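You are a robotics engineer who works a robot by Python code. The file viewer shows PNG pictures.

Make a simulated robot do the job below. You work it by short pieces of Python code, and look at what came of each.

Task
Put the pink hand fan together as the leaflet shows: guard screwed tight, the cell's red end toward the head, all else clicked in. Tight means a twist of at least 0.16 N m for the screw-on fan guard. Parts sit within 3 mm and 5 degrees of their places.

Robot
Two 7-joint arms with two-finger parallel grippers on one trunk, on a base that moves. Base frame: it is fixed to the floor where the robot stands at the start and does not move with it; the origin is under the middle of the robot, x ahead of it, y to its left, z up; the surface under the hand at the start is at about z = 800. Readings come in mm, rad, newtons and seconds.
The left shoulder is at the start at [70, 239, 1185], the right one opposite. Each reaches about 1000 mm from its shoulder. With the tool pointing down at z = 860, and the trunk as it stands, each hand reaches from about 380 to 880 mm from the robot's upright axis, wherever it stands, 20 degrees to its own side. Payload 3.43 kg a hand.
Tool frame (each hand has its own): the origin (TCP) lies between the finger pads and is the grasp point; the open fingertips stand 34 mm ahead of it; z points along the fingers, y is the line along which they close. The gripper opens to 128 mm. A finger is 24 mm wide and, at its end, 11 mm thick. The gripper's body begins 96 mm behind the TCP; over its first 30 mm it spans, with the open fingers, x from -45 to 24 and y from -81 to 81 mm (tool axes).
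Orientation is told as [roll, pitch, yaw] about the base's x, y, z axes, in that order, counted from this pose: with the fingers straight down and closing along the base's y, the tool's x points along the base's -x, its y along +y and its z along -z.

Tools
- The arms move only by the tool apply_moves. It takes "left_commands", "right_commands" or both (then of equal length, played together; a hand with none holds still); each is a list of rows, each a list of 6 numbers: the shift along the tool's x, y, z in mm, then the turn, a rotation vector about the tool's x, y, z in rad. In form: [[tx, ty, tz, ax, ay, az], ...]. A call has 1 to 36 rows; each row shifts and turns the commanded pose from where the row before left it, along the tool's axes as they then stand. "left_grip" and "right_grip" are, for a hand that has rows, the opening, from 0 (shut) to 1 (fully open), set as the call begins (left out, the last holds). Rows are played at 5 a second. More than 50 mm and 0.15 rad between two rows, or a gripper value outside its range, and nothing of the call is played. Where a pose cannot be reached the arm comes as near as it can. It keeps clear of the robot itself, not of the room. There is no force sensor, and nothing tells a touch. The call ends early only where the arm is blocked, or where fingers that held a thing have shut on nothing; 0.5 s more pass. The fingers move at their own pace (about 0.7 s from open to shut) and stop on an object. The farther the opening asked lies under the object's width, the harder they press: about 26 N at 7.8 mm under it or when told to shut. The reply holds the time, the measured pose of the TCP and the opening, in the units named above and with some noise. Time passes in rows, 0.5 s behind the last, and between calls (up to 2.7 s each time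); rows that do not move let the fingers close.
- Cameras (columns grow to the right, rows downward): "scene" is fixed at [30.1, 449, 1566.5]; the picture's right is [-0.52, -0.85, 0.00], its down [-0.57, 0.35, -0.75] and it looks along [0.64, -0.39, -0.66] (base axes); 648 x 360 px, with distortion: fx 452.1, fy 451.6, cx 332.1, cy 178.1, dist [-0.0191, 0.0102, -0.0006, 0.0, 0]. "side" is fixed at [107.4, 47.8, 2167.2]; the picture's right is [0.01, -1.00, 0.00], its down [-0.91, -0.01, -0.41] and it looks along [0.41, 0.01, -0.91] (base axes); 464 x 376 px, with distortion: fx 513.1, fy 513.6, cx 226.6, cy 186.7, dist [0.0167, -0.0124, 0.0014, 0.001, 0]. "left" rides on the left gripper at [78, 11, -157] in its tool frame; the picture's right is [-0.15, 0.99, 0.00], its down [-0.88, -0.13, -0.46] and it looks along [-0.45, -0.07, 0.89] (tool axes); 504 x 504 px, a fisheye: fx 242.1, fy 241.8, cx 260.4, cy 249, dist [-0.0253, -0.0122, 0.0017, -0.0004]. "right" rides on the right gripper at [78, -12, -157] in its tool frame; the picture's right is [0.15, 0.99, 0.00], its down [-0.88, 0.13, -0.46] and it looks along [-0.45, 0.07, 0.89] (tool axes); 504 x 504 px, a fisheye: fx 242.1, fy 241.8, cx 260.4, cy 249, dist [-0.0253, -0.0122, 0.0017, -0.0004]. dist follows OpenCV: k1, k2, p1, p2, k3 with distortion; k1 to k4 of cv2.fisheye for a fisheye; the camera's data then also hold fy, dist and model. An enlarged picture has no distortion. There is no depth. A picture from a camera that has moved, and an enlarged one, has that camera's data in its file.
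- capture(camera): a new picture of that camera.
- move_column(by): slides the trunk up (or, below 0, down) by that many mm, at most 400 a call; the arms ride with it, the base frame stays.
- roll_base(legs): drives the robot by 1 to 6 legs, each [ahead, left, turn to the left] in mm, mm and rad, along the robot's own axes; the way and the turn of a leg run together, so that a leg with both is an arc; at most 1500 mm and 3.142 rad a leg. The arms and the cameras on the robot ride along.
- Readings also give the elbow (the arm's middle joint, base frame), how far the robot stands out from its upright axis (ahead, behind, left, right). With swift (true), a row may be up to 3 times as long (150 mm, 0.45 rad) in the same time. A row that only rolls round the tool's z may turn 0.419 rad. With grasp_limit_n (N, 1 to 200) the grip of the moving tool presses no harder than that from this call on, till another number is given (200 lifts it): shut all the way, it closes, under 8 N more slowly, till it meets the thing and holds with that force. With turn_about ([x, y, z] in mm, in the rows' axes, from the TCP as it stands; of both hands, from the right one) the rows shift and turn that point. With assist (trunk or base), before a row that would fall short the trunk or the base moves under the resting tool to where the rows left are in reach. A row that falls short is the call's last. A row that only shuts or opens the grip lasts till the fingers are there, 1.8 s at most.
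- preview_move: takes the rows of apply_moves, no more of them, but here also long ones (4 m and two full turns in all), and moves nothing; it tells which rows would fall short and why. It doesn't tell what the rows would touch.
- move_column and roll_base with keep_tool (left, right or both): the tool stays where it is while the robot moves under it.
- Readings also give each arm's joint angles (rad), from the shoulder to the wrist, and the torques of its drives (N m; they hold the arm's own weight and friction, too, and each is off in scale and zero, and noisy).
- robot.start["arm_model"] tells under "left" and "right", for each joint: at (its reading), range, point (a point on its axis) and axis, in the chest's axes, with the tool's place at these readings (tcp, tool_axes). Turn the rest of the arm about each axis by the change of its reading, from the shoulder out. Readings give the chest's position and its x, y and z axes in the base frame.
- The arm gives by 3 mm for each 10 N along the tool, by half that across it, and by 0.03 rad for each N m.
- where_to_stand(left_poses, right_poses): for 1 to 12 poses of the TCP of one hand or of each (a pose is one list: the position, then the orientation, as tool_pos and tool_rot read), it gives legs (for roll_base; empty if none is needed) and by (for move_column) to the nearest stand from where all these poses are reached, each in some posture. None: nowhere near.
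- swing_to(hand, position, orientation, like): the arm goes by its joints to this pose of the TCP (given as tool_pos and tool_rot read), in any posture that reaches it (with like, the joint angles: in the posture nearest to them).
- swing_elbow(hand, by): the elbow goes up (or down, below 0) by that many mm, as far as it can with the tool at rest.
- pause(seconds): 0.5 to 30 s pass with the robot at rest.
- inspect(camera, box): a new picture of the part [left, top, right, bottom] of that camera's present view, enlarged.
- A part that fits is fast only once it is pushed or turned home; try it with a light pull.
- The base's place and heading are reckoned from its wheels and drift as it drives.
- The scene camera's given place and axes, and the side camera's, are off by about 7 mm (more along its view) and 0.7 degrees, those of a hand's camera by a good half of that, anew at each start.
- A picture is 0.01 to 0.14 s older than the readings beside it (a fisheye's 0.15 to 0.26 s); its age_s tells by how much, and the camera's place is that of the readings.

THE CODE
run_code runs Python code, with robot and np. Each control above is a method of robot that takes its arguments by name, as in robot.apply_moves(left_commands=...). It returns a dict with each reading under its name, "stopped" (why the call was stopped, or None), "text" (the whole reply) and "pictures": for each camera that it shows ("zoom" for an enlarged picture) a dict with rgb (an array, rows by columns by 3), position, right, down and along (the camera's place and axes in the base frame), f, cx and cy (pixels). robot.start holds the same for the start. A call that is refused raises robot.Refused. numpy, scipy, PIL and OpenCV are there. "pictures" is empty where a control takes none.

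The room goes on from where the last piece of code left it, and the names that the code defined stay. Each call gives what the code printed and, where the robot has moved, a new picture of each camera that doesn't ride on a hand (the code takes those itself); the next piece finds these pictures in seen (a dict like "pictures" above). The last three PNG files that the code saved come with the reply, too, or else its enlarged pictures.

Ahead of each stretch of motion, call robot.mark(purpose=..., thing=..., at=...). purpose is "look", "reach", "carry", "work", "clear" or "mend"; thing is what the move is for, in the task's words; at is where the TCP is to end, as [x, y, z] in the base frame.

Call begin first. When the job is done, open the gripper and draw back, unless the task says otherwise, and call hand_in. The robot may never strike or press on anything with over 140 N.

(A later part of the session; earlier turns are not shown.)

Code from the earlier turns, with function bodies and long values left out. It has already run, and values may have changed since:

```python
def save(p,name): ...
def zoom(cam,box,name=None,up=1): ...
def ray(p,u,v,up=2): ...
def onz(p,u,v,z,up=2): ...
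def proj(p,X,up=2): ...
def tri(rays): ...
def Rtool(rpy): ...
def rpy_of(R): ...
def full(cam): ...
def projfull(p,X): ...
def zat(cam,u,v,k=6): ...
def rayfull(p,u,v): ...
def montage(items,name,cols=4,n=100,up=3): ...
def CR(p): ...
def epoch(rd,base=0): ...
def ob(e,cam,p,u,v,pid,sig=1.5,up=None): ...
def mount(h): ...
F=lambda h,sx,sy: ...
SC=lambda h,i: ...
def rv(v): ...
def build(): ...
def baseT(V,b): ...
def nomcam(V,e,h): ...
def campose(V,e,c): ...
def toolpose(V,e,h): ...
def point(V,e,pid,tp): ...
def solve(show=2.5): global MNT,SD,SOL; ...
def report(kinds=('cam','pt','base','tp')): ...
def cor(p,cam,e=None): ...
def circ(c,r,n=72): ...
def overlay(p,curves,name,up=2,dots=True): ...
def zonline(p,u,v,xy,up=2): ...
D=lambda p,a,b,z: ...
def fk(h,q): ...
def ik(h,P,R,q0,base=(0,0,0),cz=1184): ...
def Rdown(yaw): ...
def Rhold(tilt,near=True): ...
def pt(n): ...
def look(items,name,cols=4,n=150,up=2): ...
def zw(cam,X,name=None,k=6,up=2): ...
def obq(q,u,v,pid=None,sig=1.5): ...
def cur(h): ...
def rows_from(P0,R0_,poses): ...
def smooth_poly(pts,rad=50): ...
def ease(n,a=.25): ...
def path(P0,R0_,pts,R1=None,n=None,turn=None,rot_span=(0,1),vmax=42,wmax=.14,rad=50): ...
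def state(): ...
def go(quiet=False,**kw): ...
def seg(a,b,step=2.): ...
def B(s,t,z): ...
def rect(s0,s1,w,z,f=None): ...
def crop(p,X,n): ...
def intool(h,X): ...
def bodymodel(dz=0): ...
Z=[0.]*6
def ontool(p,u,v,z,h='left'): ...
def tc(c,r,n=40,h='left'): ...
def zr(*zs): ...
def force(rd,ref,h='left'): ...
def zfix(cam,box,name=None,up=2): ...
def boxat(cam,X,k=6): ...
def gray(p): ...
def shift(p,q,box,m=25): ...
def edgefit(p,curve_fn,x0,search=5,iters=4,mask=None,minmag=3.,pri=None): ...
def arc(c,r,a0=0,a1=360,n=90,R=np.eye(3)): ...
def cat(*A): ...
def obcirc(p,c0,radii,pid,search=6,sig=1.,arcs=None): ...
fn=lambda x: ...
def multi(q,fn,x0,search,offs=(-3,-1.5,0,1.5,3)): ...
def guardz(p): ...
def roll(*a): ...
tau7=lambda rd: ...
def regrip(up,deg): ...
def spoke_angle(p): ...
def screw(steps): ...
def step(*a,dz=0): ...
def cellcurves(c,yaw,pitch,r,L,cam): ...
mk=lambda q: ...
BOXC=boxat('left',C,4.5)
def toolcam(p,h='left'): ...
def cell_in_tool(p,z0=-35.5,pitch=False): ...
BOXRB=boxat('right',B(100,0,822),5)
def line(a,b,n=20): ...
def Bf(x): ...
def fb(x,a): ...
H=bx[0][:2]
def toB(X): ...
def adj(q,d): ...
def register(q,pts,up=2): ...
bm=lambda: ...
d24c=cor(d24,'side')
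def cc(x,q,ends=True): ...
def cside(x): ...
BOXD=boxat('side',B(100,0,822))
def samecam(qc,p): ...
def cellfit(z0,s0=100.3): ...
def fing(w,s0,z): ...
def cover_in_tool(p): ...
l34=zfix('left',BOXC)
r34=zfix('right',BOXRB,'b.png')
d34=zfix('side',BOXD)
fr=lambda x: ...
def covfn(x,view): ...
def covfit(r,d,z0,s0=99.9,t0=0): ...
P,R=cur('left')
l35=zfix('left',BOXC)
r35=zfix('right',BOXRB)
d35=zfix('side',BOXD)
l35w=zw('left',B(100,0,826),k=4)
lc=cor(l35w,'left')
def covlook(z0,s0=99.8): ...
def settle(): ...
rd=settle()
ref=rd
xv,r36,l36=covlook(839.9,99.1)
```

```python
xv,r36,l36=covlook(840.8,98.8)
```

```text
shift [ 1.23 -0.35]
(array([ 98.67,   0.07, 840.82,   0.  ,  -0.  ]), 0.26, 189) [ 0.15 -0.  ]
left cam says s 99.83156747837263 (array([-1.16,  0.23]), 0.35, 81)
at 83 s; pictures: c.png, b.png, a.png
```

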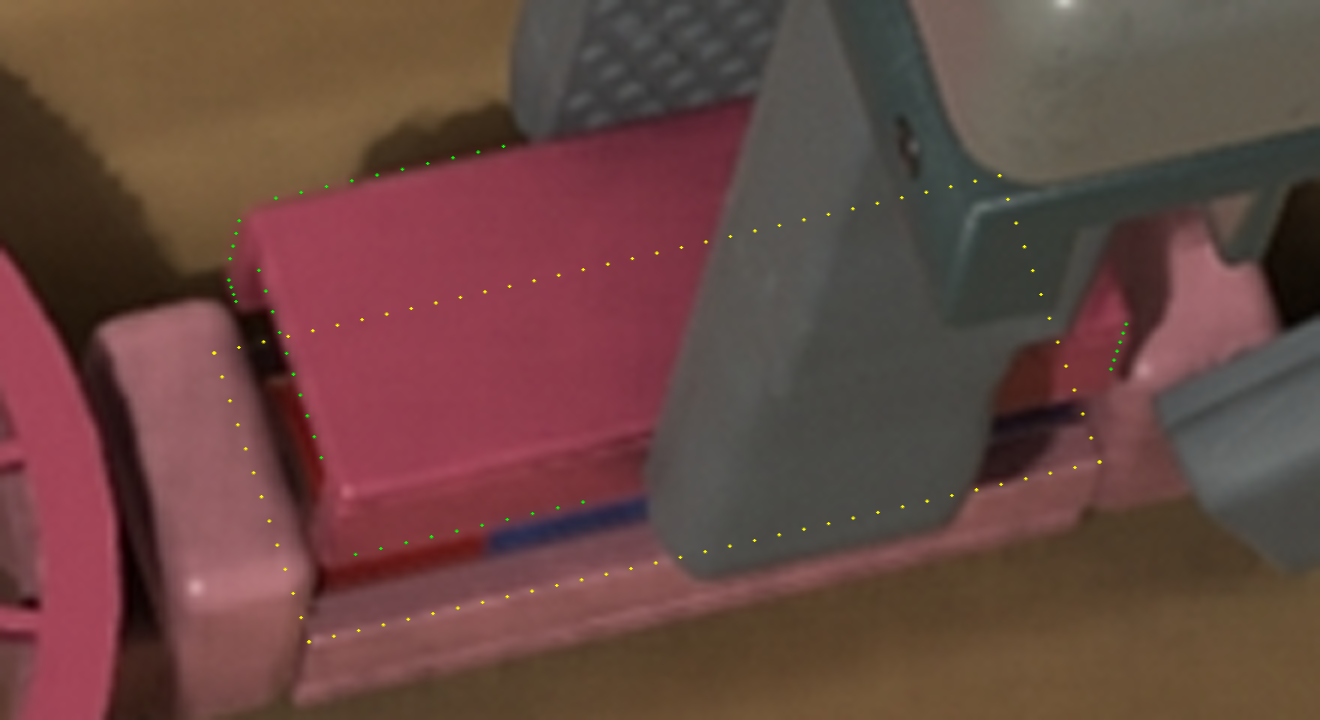

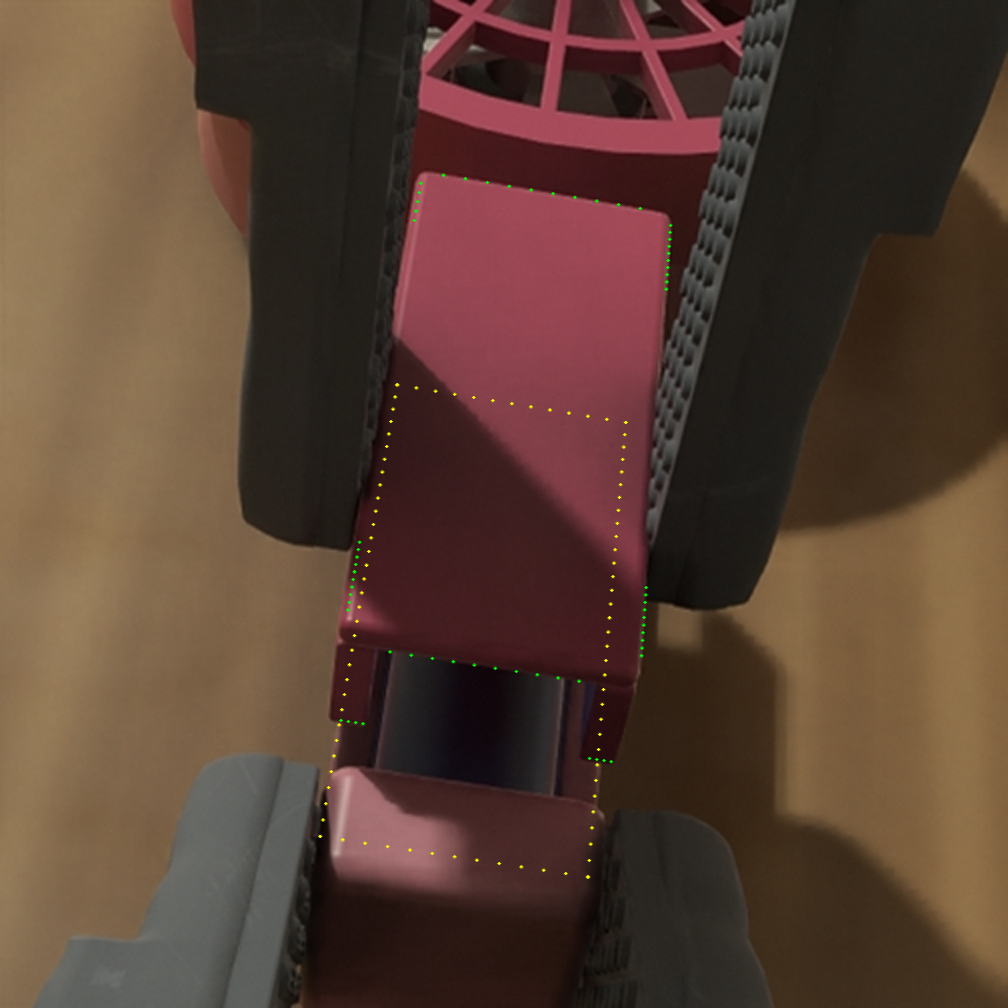

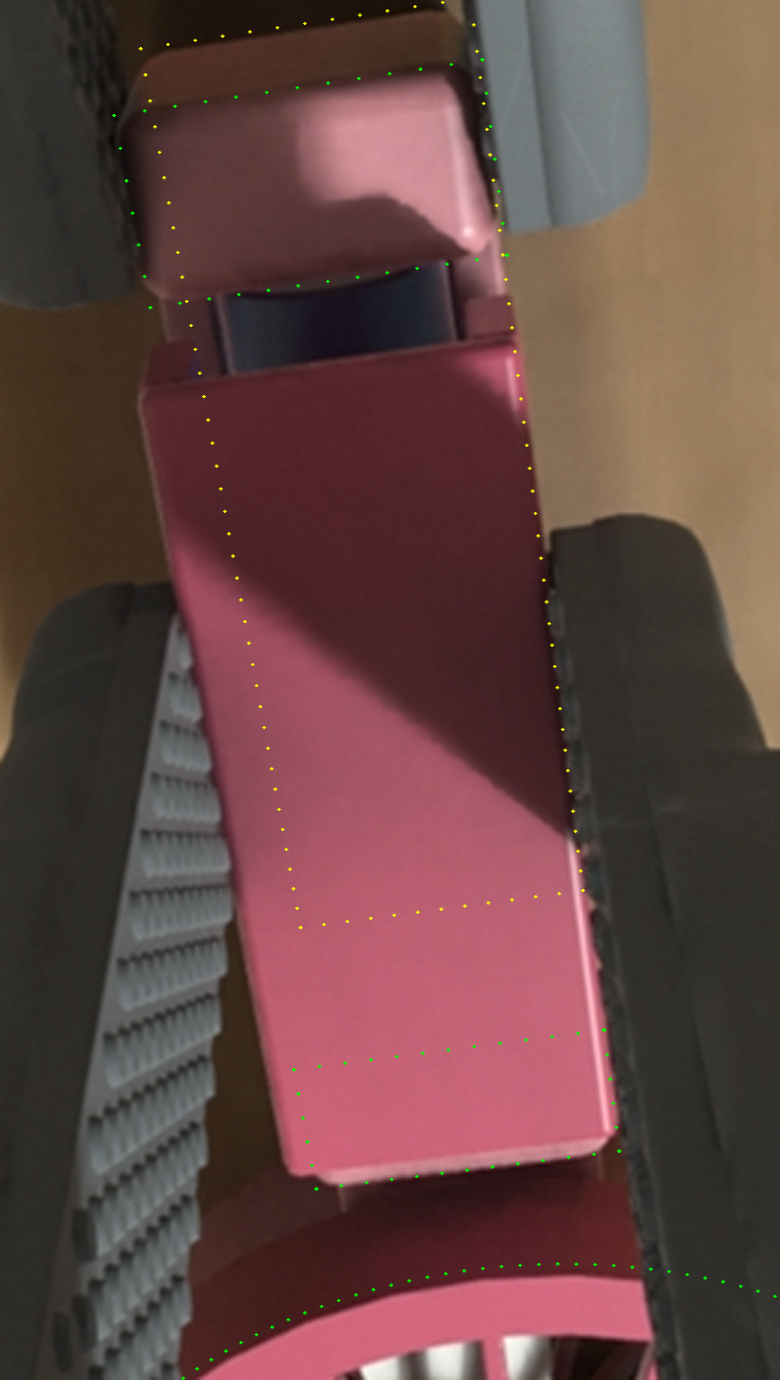

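```python
rd=go(left_commands=[[.95,.05,.6,0,0,0]]+zr(1.5,2,2,1))
print(force(rd,ref))
xv,r37,l37=covlook(833.8,99.8)
```

```text
["left joints allow a turn about the tool's z of: [2.793, -3.142]"]
left P [ 766.14 -158.78  859.27] rpy [0.0028, -0.0072, 1.8212] grip 26.2 
   q [1.429, 0.126, -1.593, 1.333, -1.7, 1.503, -0.105] tau [29.09, -0.8, 8.38, 1.45, 0.13, -0.02, 0.38]
right P [ 782.92 -223.18  832.43] rpy [-0.0031, 1.0466, -1.3031] grip 25.9 
   q [1.098, 0.559, -1.3, 1.105, -0.86, 1.265, -1.599] tau [31.4, 0.95, 12.64, 5.18, 1.54, -0.47, -0.05]
t 84.4 stopped None chest [126.7, -120.9, 1187.9]
[-0.47  0.2   1.35]
shift [ 1.18 -0.37]
(array([100.  ,   0.09, 833.65,   0.  ,  -0.03]), 0.27, 146) [ 0.28 -1.69]
left cam says s 100.34848475200302 (array([-0.35, -0.03]), 0.35, 79)
at 84 s; pictures: scene, side, c.png, b.png, a.png
```

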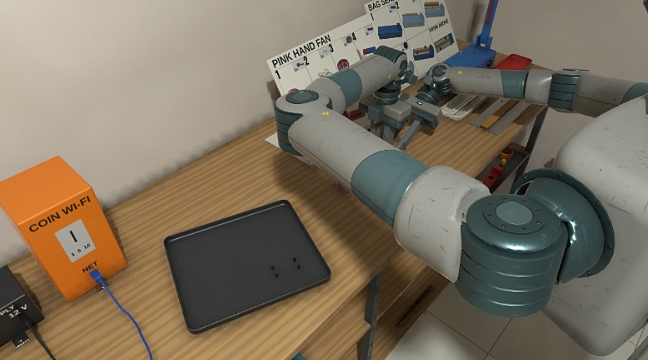

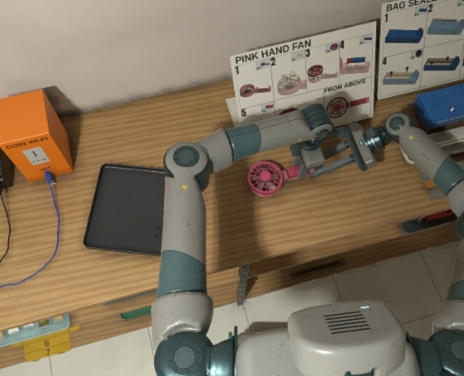

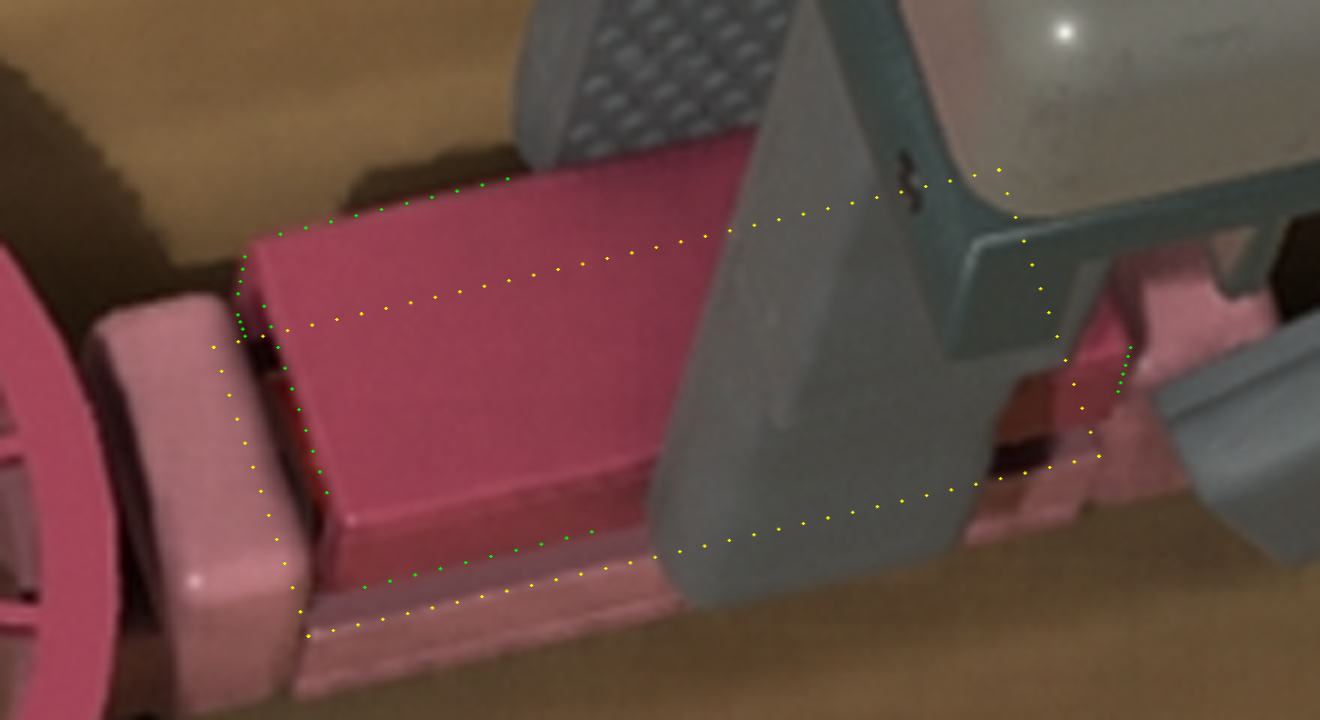

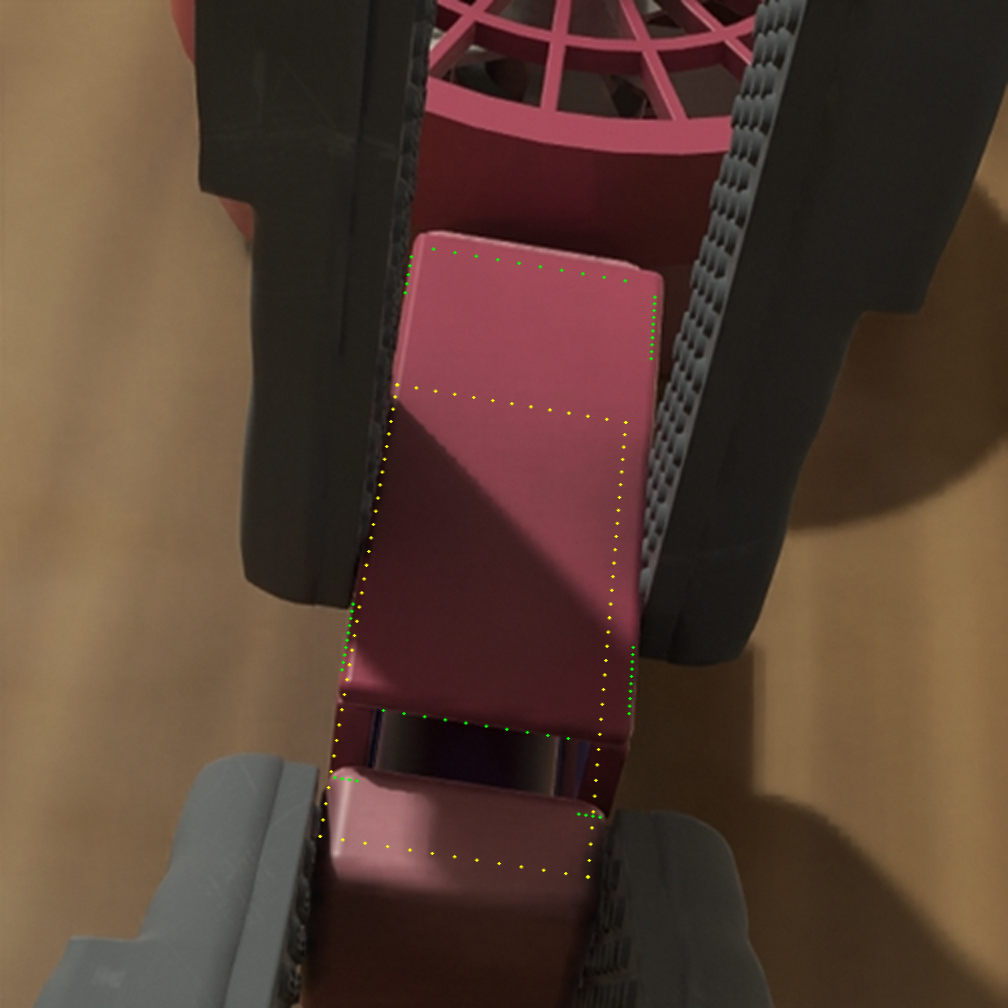

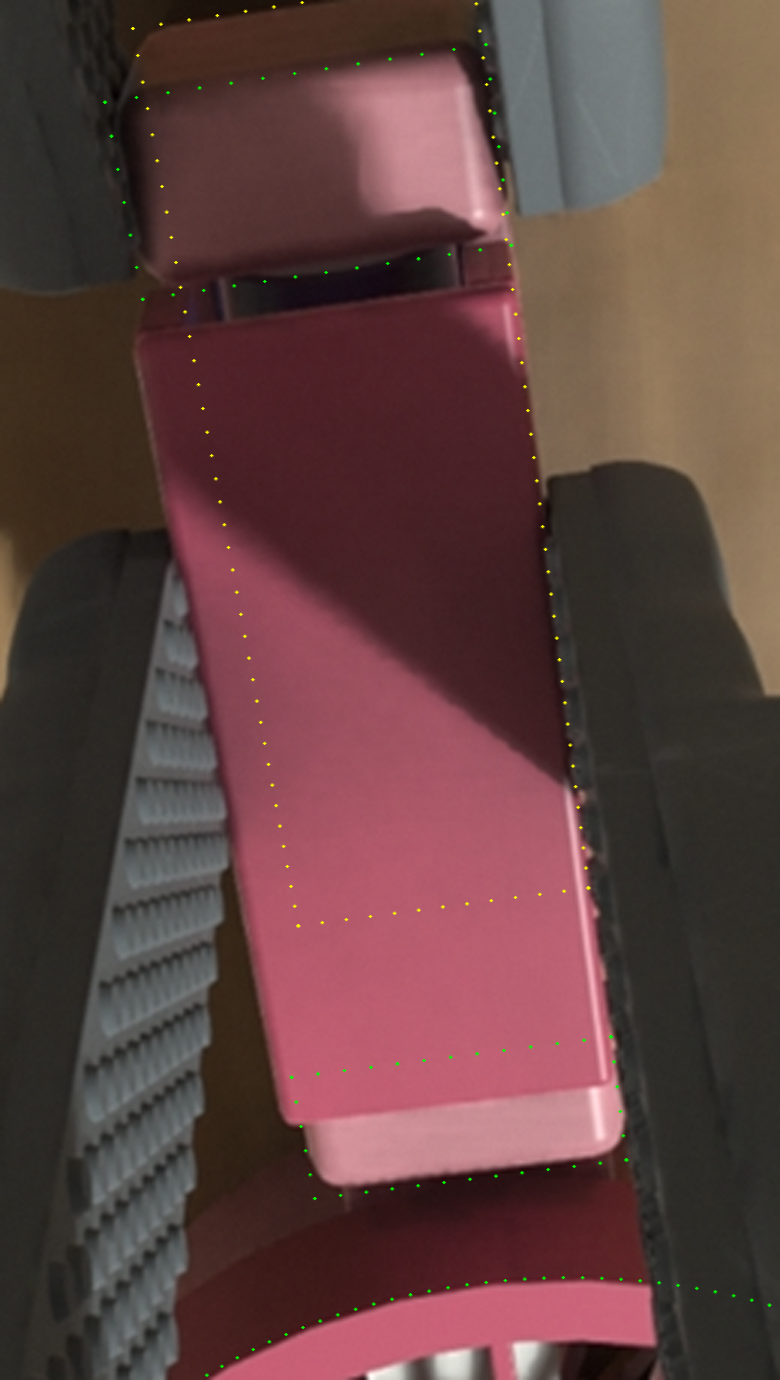

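```python
robot.mark(purpose='work',thing='cell cover',at=B(105,0,852).round().tolist())
rd=go(left_commands=[[0,.5,1.5,0,0,0]]+zr(2.5,2.5,2.5,2,1.5))
print(force(rd,ref))
r38=zfix('right',BOXRB,'b.png');l38=zfix('left',BOXC,'a.png');d38=zfix('side',BOXD);overlay(crop(samecam(d24c,d38),B(100,0,820),(220,120)),[],'c.png',6)
```

```text
["left joints allow a turn about the tool's z of: [2.793, -3.142]"]
left P [ 765.77 -160.28  852.08] rpy [-0.002, -0.0041, 1.8226] grip 26.2 
   q [1.421, 0.124, -1.6, 1.328, -1.71, 1.492, -0.106] tau [23.52, -1.61, 5.41, 0.73, 0.38, 0.08, 0.31]
right P [ 782.49 -223.16  832.34] rpy [-0.0026, 1.0466, -1.303] grip 25.9 
   q [1.098, 0.557, -1.3, 1.101, -0.86, 1.265, -1.599] tau [33.18, 0.67, 12.45, 5.12, 1.46, -0.14, -0.1]
t 85.7 stopped None chest [126.1, -120.7, 1188.8]
[ 0.41  0.28 10.22]
at 86 s; pictures: scene, side, b.png, a.png, c.png
```

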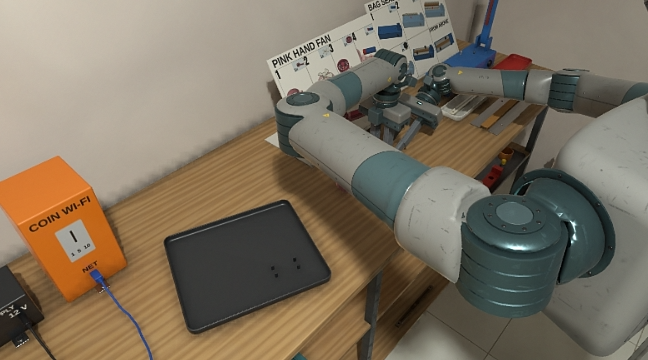

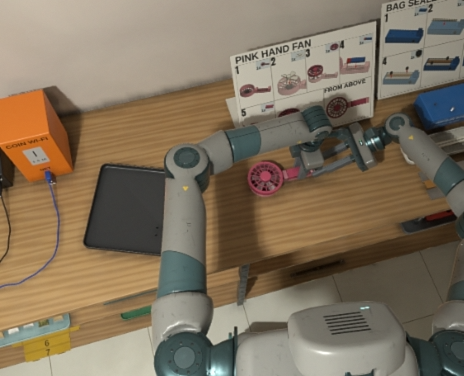

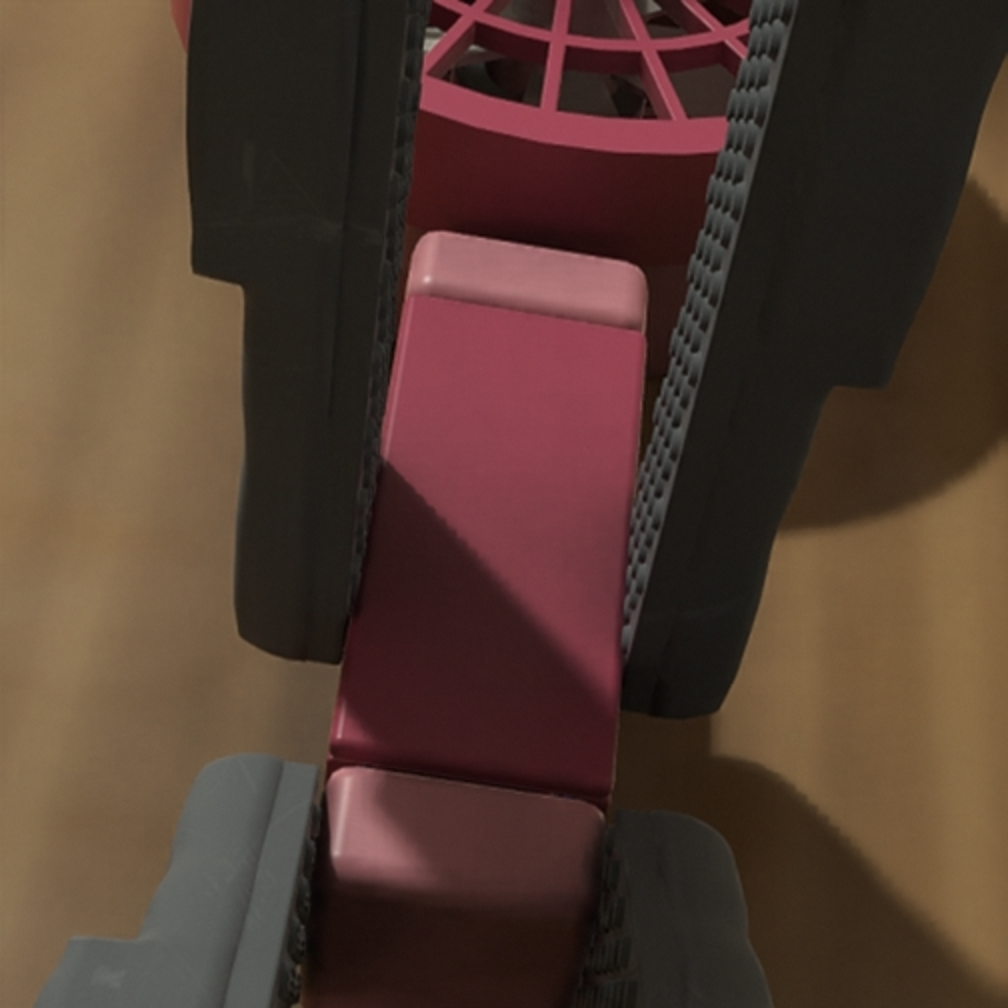

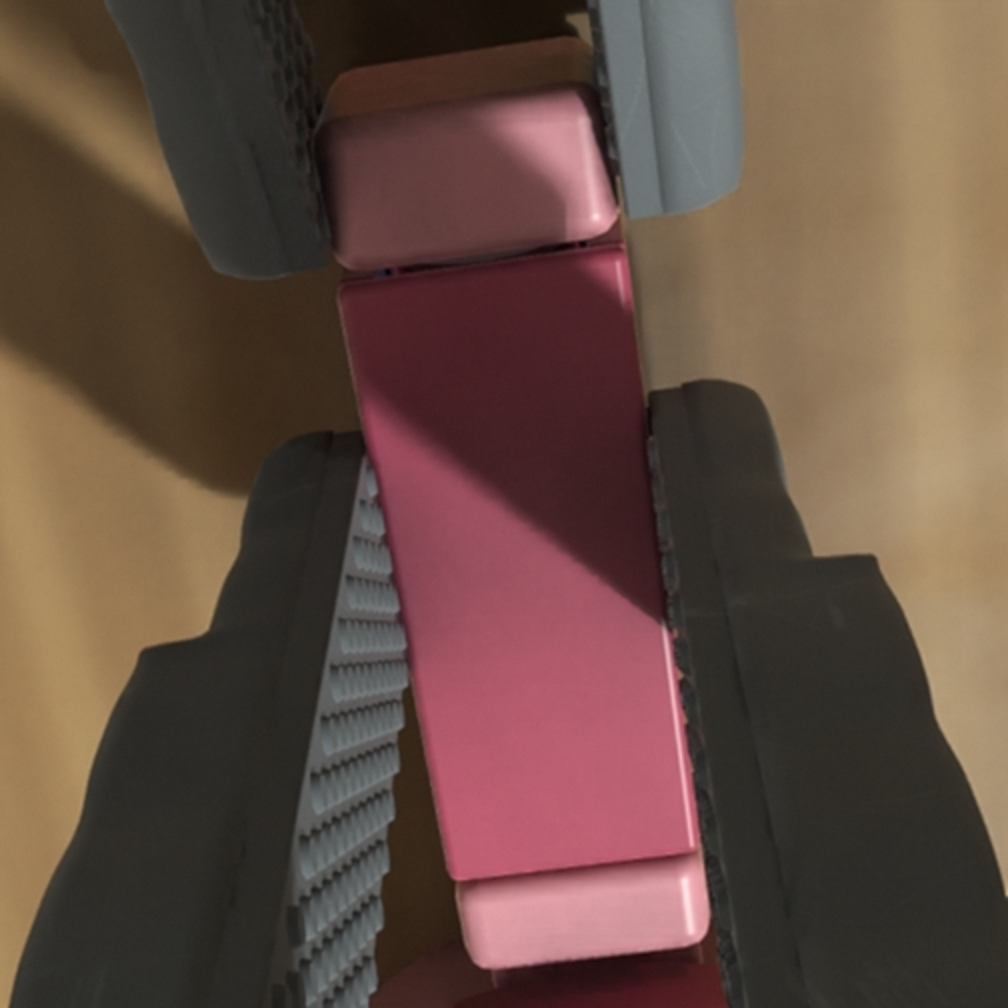

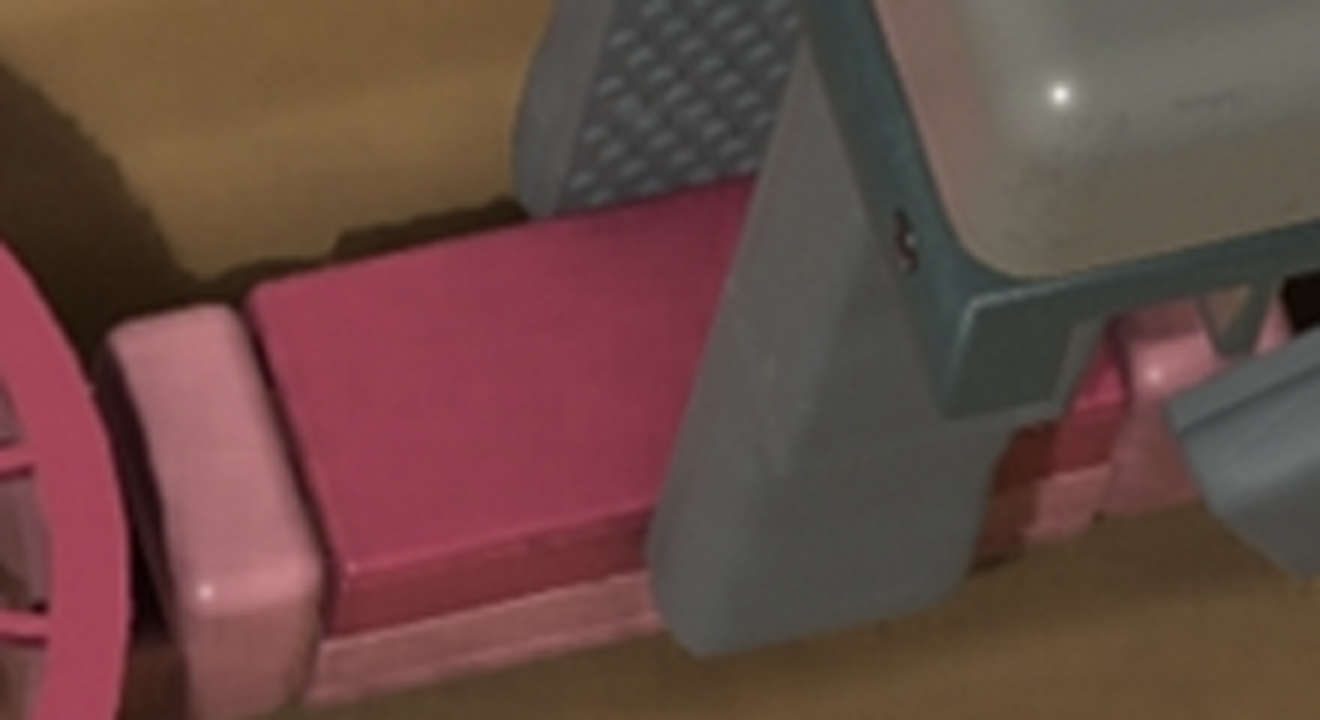

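```python
rd=go(left_commands=zr(2,2),quiet=True)
print(force(rd,ref),cur('left')[0]);l39=zfix('left',BOXC);r39=zfix('right',BOXRB)
print('cover in right',shift(r38,r39,(395,285,655,350)),'block in left',shift(l38,l39,(450,900,720,990)))
rd=go(left_commands=zr(-5,-4.5,-2,-1.3,-.8))
print(force(rd,ref));l40=zfix('left',BOXC,'a.png');r40=zfix('right',BOXRB,'b.png')
print('cover in right',shift(r39,r40,(395,285,655,350)),'block in left',shift(l39,l40,(450,900,720,990)),'table',shift(r39,r40,(20,330,220,700)))
```

```text
["left joints allow a turn about the tool's z of: [2.793, -3.142]"]
[-0.94  1.76 18.79] [ 765.77 -160.37  852.09]
cover in right [ 0.06 -0.13  1.  ] block in left [-0.14  0.11  1.  ]
["left joints allow a turn about the tool's z of: [2.793, -3.142]"]
left P [ 765.93 -159.    853.91] rpy [0.0011, -0.0074, 1.8231] grip 26.2 
   q [1.424, 0.124, -1.599, 1.333, -1.707, 1.497, -0.101] tau [31.33, -1.86, 9.58, 2.19, 0.84, 0.63, 0.29]
right P [ 782.31 -222.48  833.53] rpy [-0.0033, 1.0497, -1.3015] grip 25.9 
   q [1.1, 0.559, -1.3, 1.105, -0.859, 1.269, -1.599] tau [30.81, 2.24, 11.35, 3.94, 0.61, -1.18, -0.11]
t 87.4 stopped None chest [127.6, -120.3, 1187.5]
[ 2.87 -1.02 -4.35]
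cover in right [ 0.21 -0.3   1.  ] block in left [ 0.28 -0.1   1.  ] table [0.27 6.76 1.  ]
at 87 s; pictures: scene, side, a.png, b.png
```

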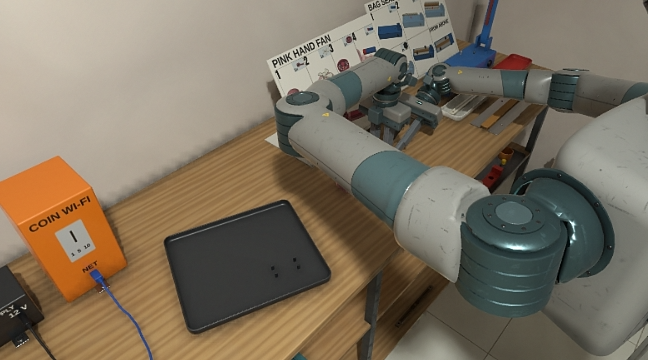

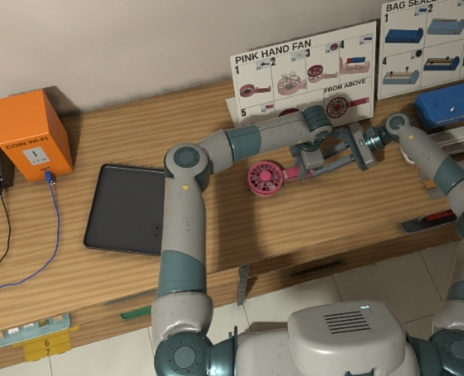

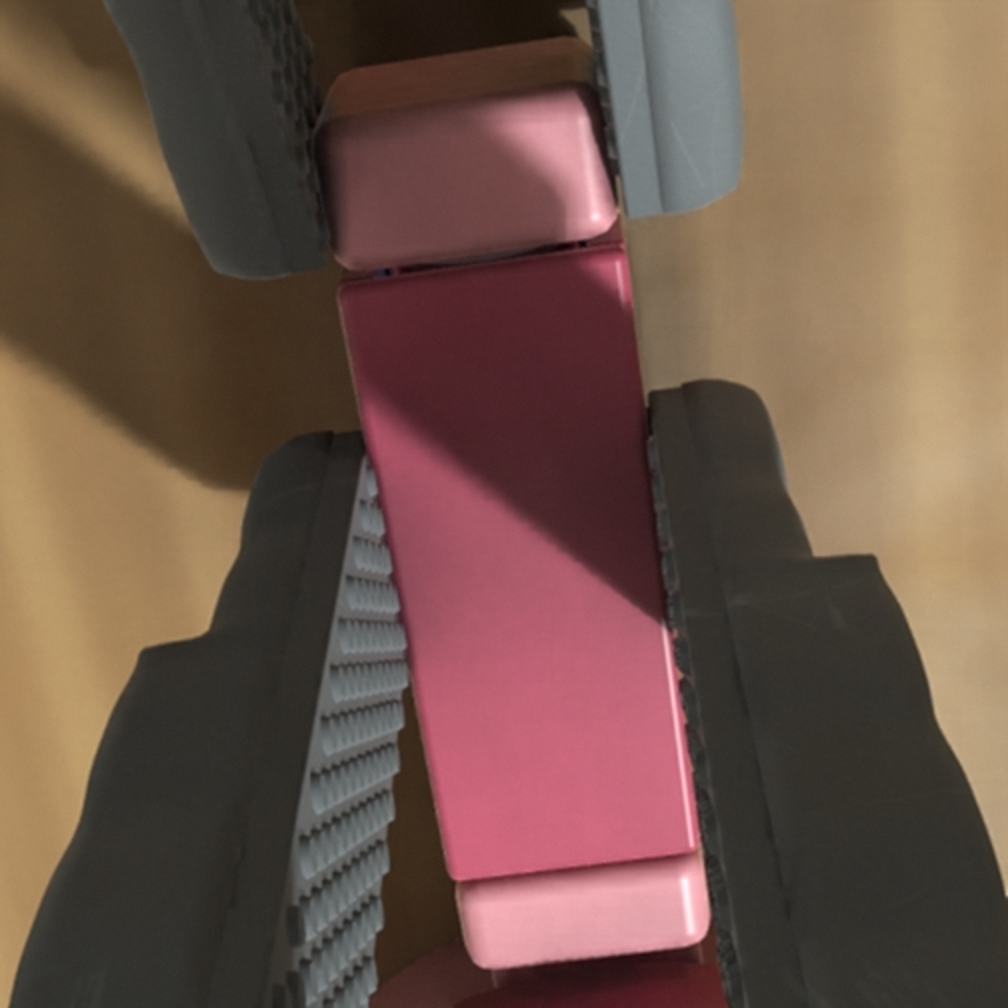

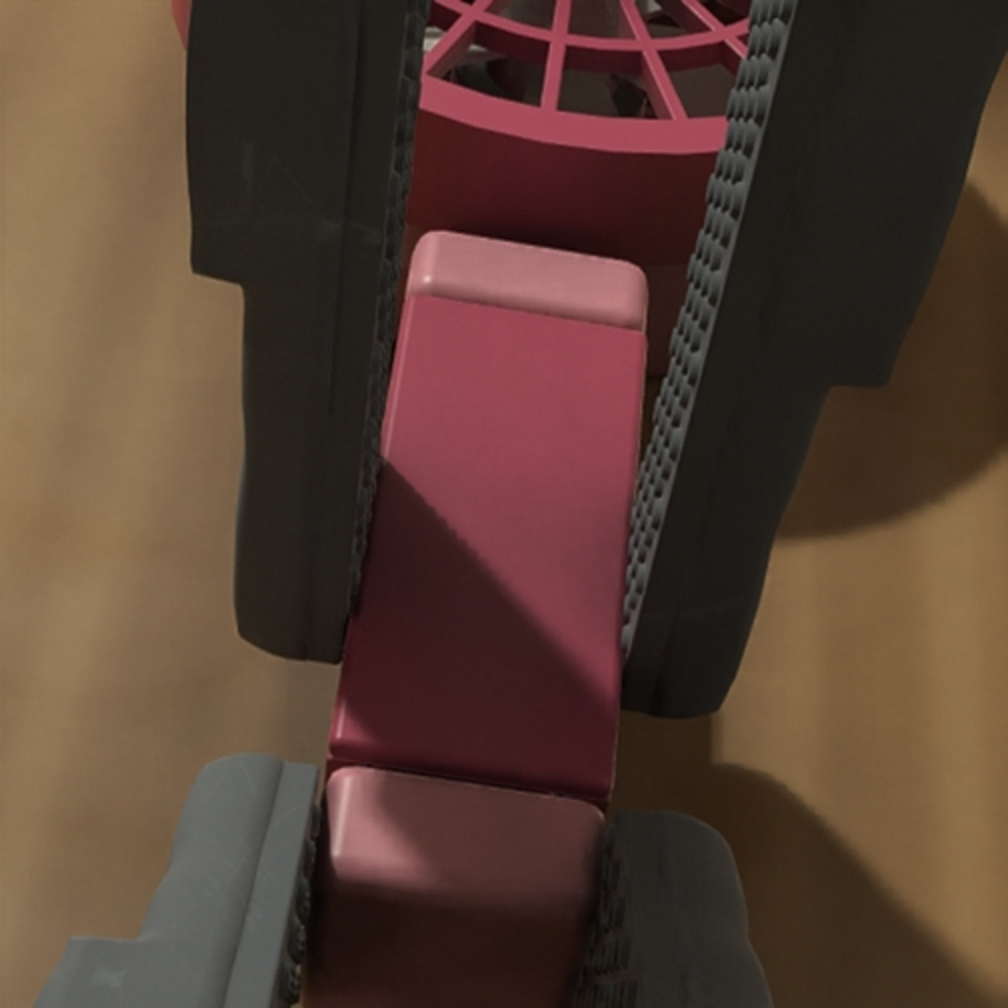

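```python
PE=np.array([670.,20,985])
robot.mark(purpose='clear',thing='pink hand fan',at=PE.tolist())
go(left_commands=zr(2.3,1.9),quiet=True)
P,R=cur('left');P2,R2=cur('right')
rl=[Z]+path(P,R,[P+[0,0,90],PE],R,n=11,rad=50)
rr=[Z]+path(P2,R2,[P2-50*R2[:,2],P2-50*R2[:,2]+[-70,-15,95]],R2,n=11,rad=30)
pv=robot.preview_move(left_commands=rl,right_commands=rr)['text'];print(pv);assert 'every row' in pv
rd=go(left_commands=rl,right_commands=rr,left_grip=.6,right_grip=.6)
sf=zw('scene',B(55,0,820),'a.png');df=zw('side',B(55,0,820),'b.png');rf=zw('right',B(55,0,820),'c.png',k=4.5)
```

```text
["left joints allow a turn about the tool's z of: [2.793, -3.142]"]
every row is in reach
["left joints allow a turn about the tool's z of: [2.967, -2.967]", "right joints allow a turn about the tool's z of: [5.061, -1.745]"]
left P [669.74  19.2  985.16] rpy [0.001, -0.0067, 1.8231] grip 76.4 
   q [1.574, 0.604, -1.477, 1.951, -1.536, 1.663, 0.03] tau [25.13, -0.8, 8.87, -0.24, 0.2, 0.07, 0.33]
right P [ 724.06 -279.36  952.33] rpy [-0.0049, 1.0457, -1.3047] grip 76.2 
   q [1.176, 0.82, -1.239, 1.503, -0.827, 1.265, -1.368] tau [28.07, 1.66, 12.86, 4.39, 1.06, -0.89, -0.01]
t 92.2 stopped None chest [125.7, -121.6, 1187.7]
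at 92 s; pictures: scene, side, a.png, b.png, c.png
```

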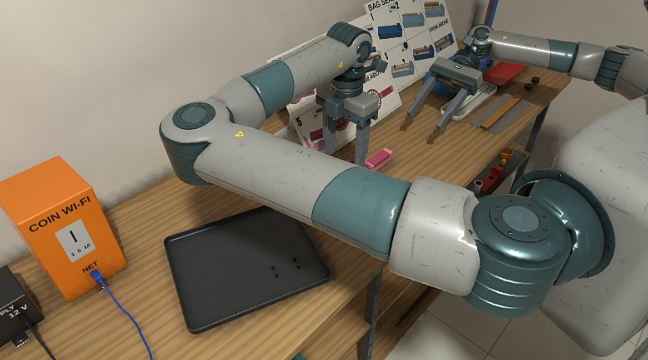

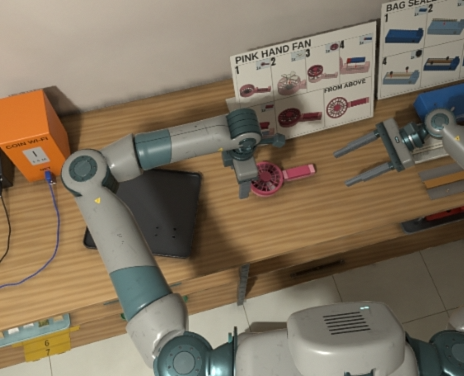

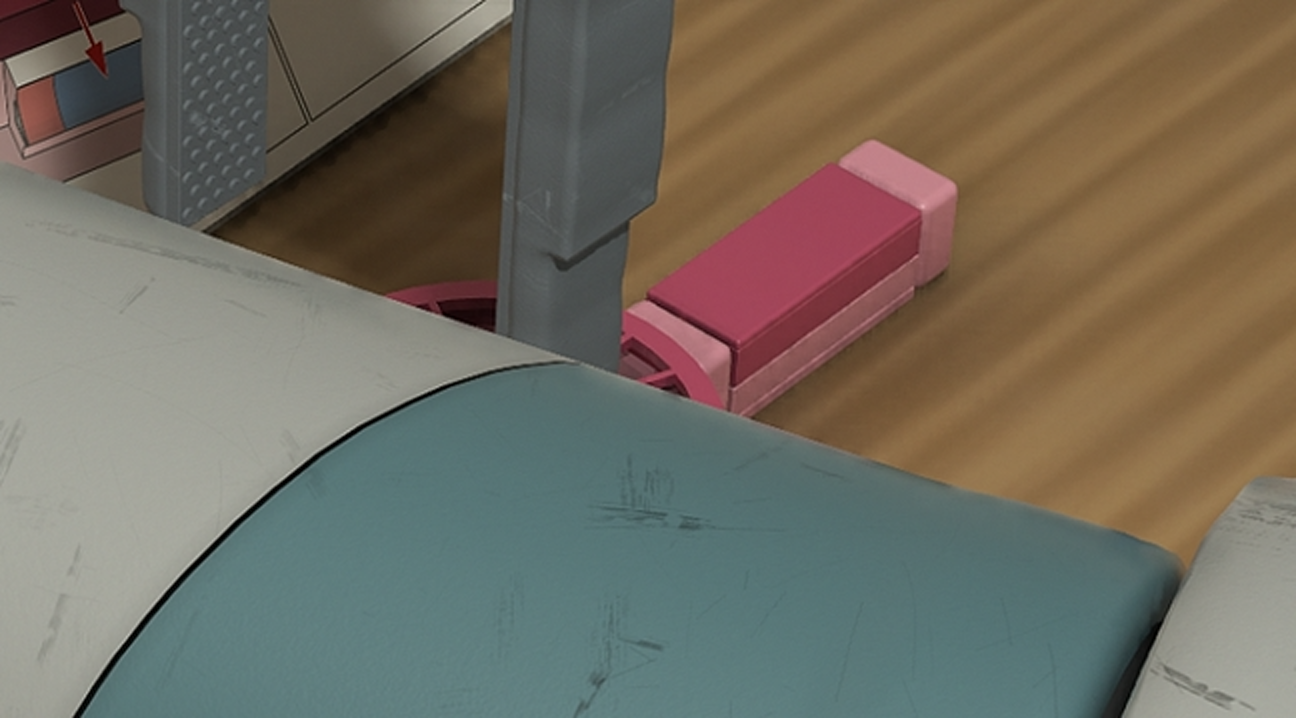

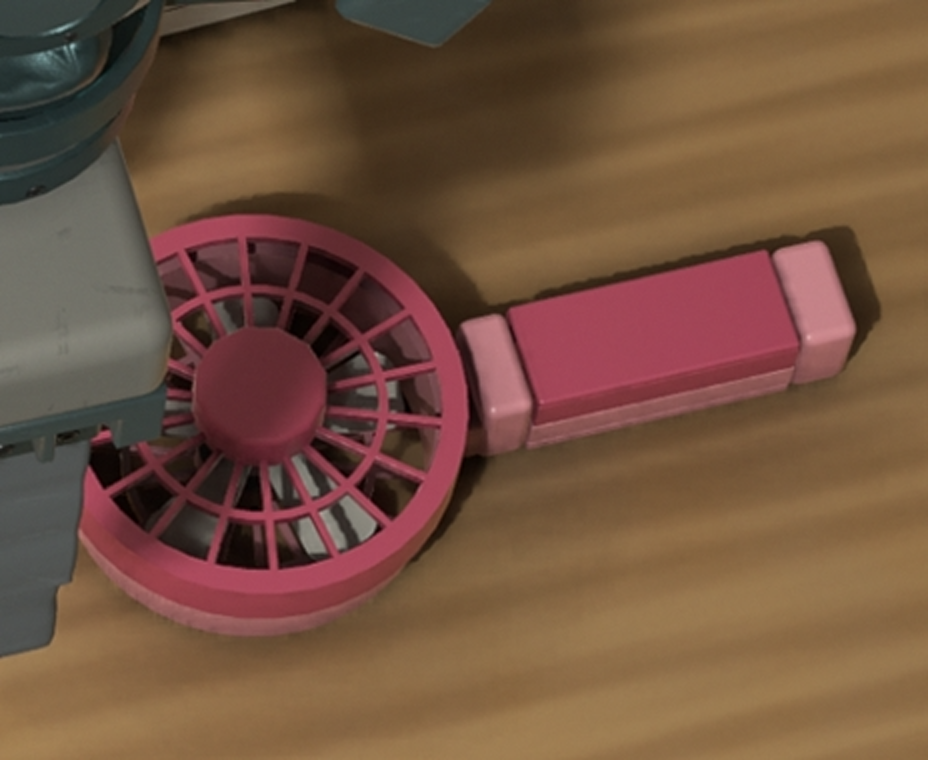

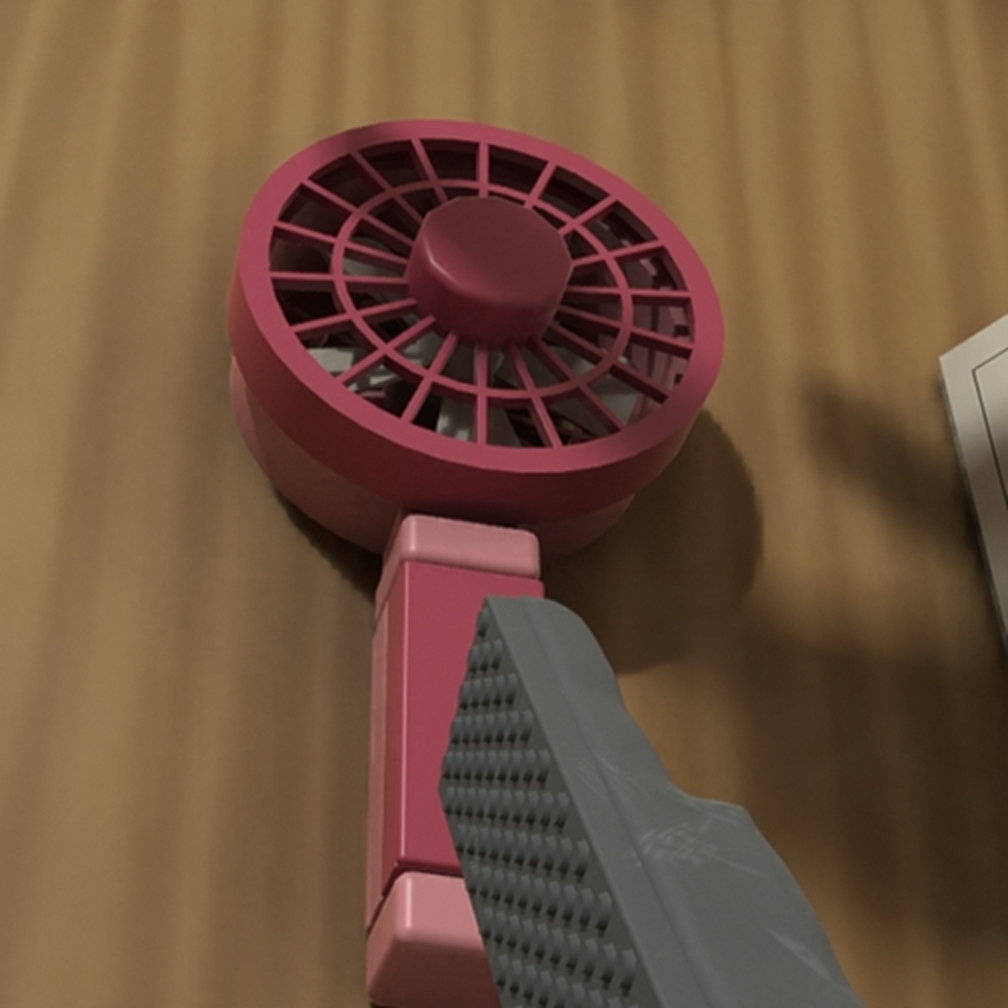

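Request:
hand_in()

```text
Handed in.
```

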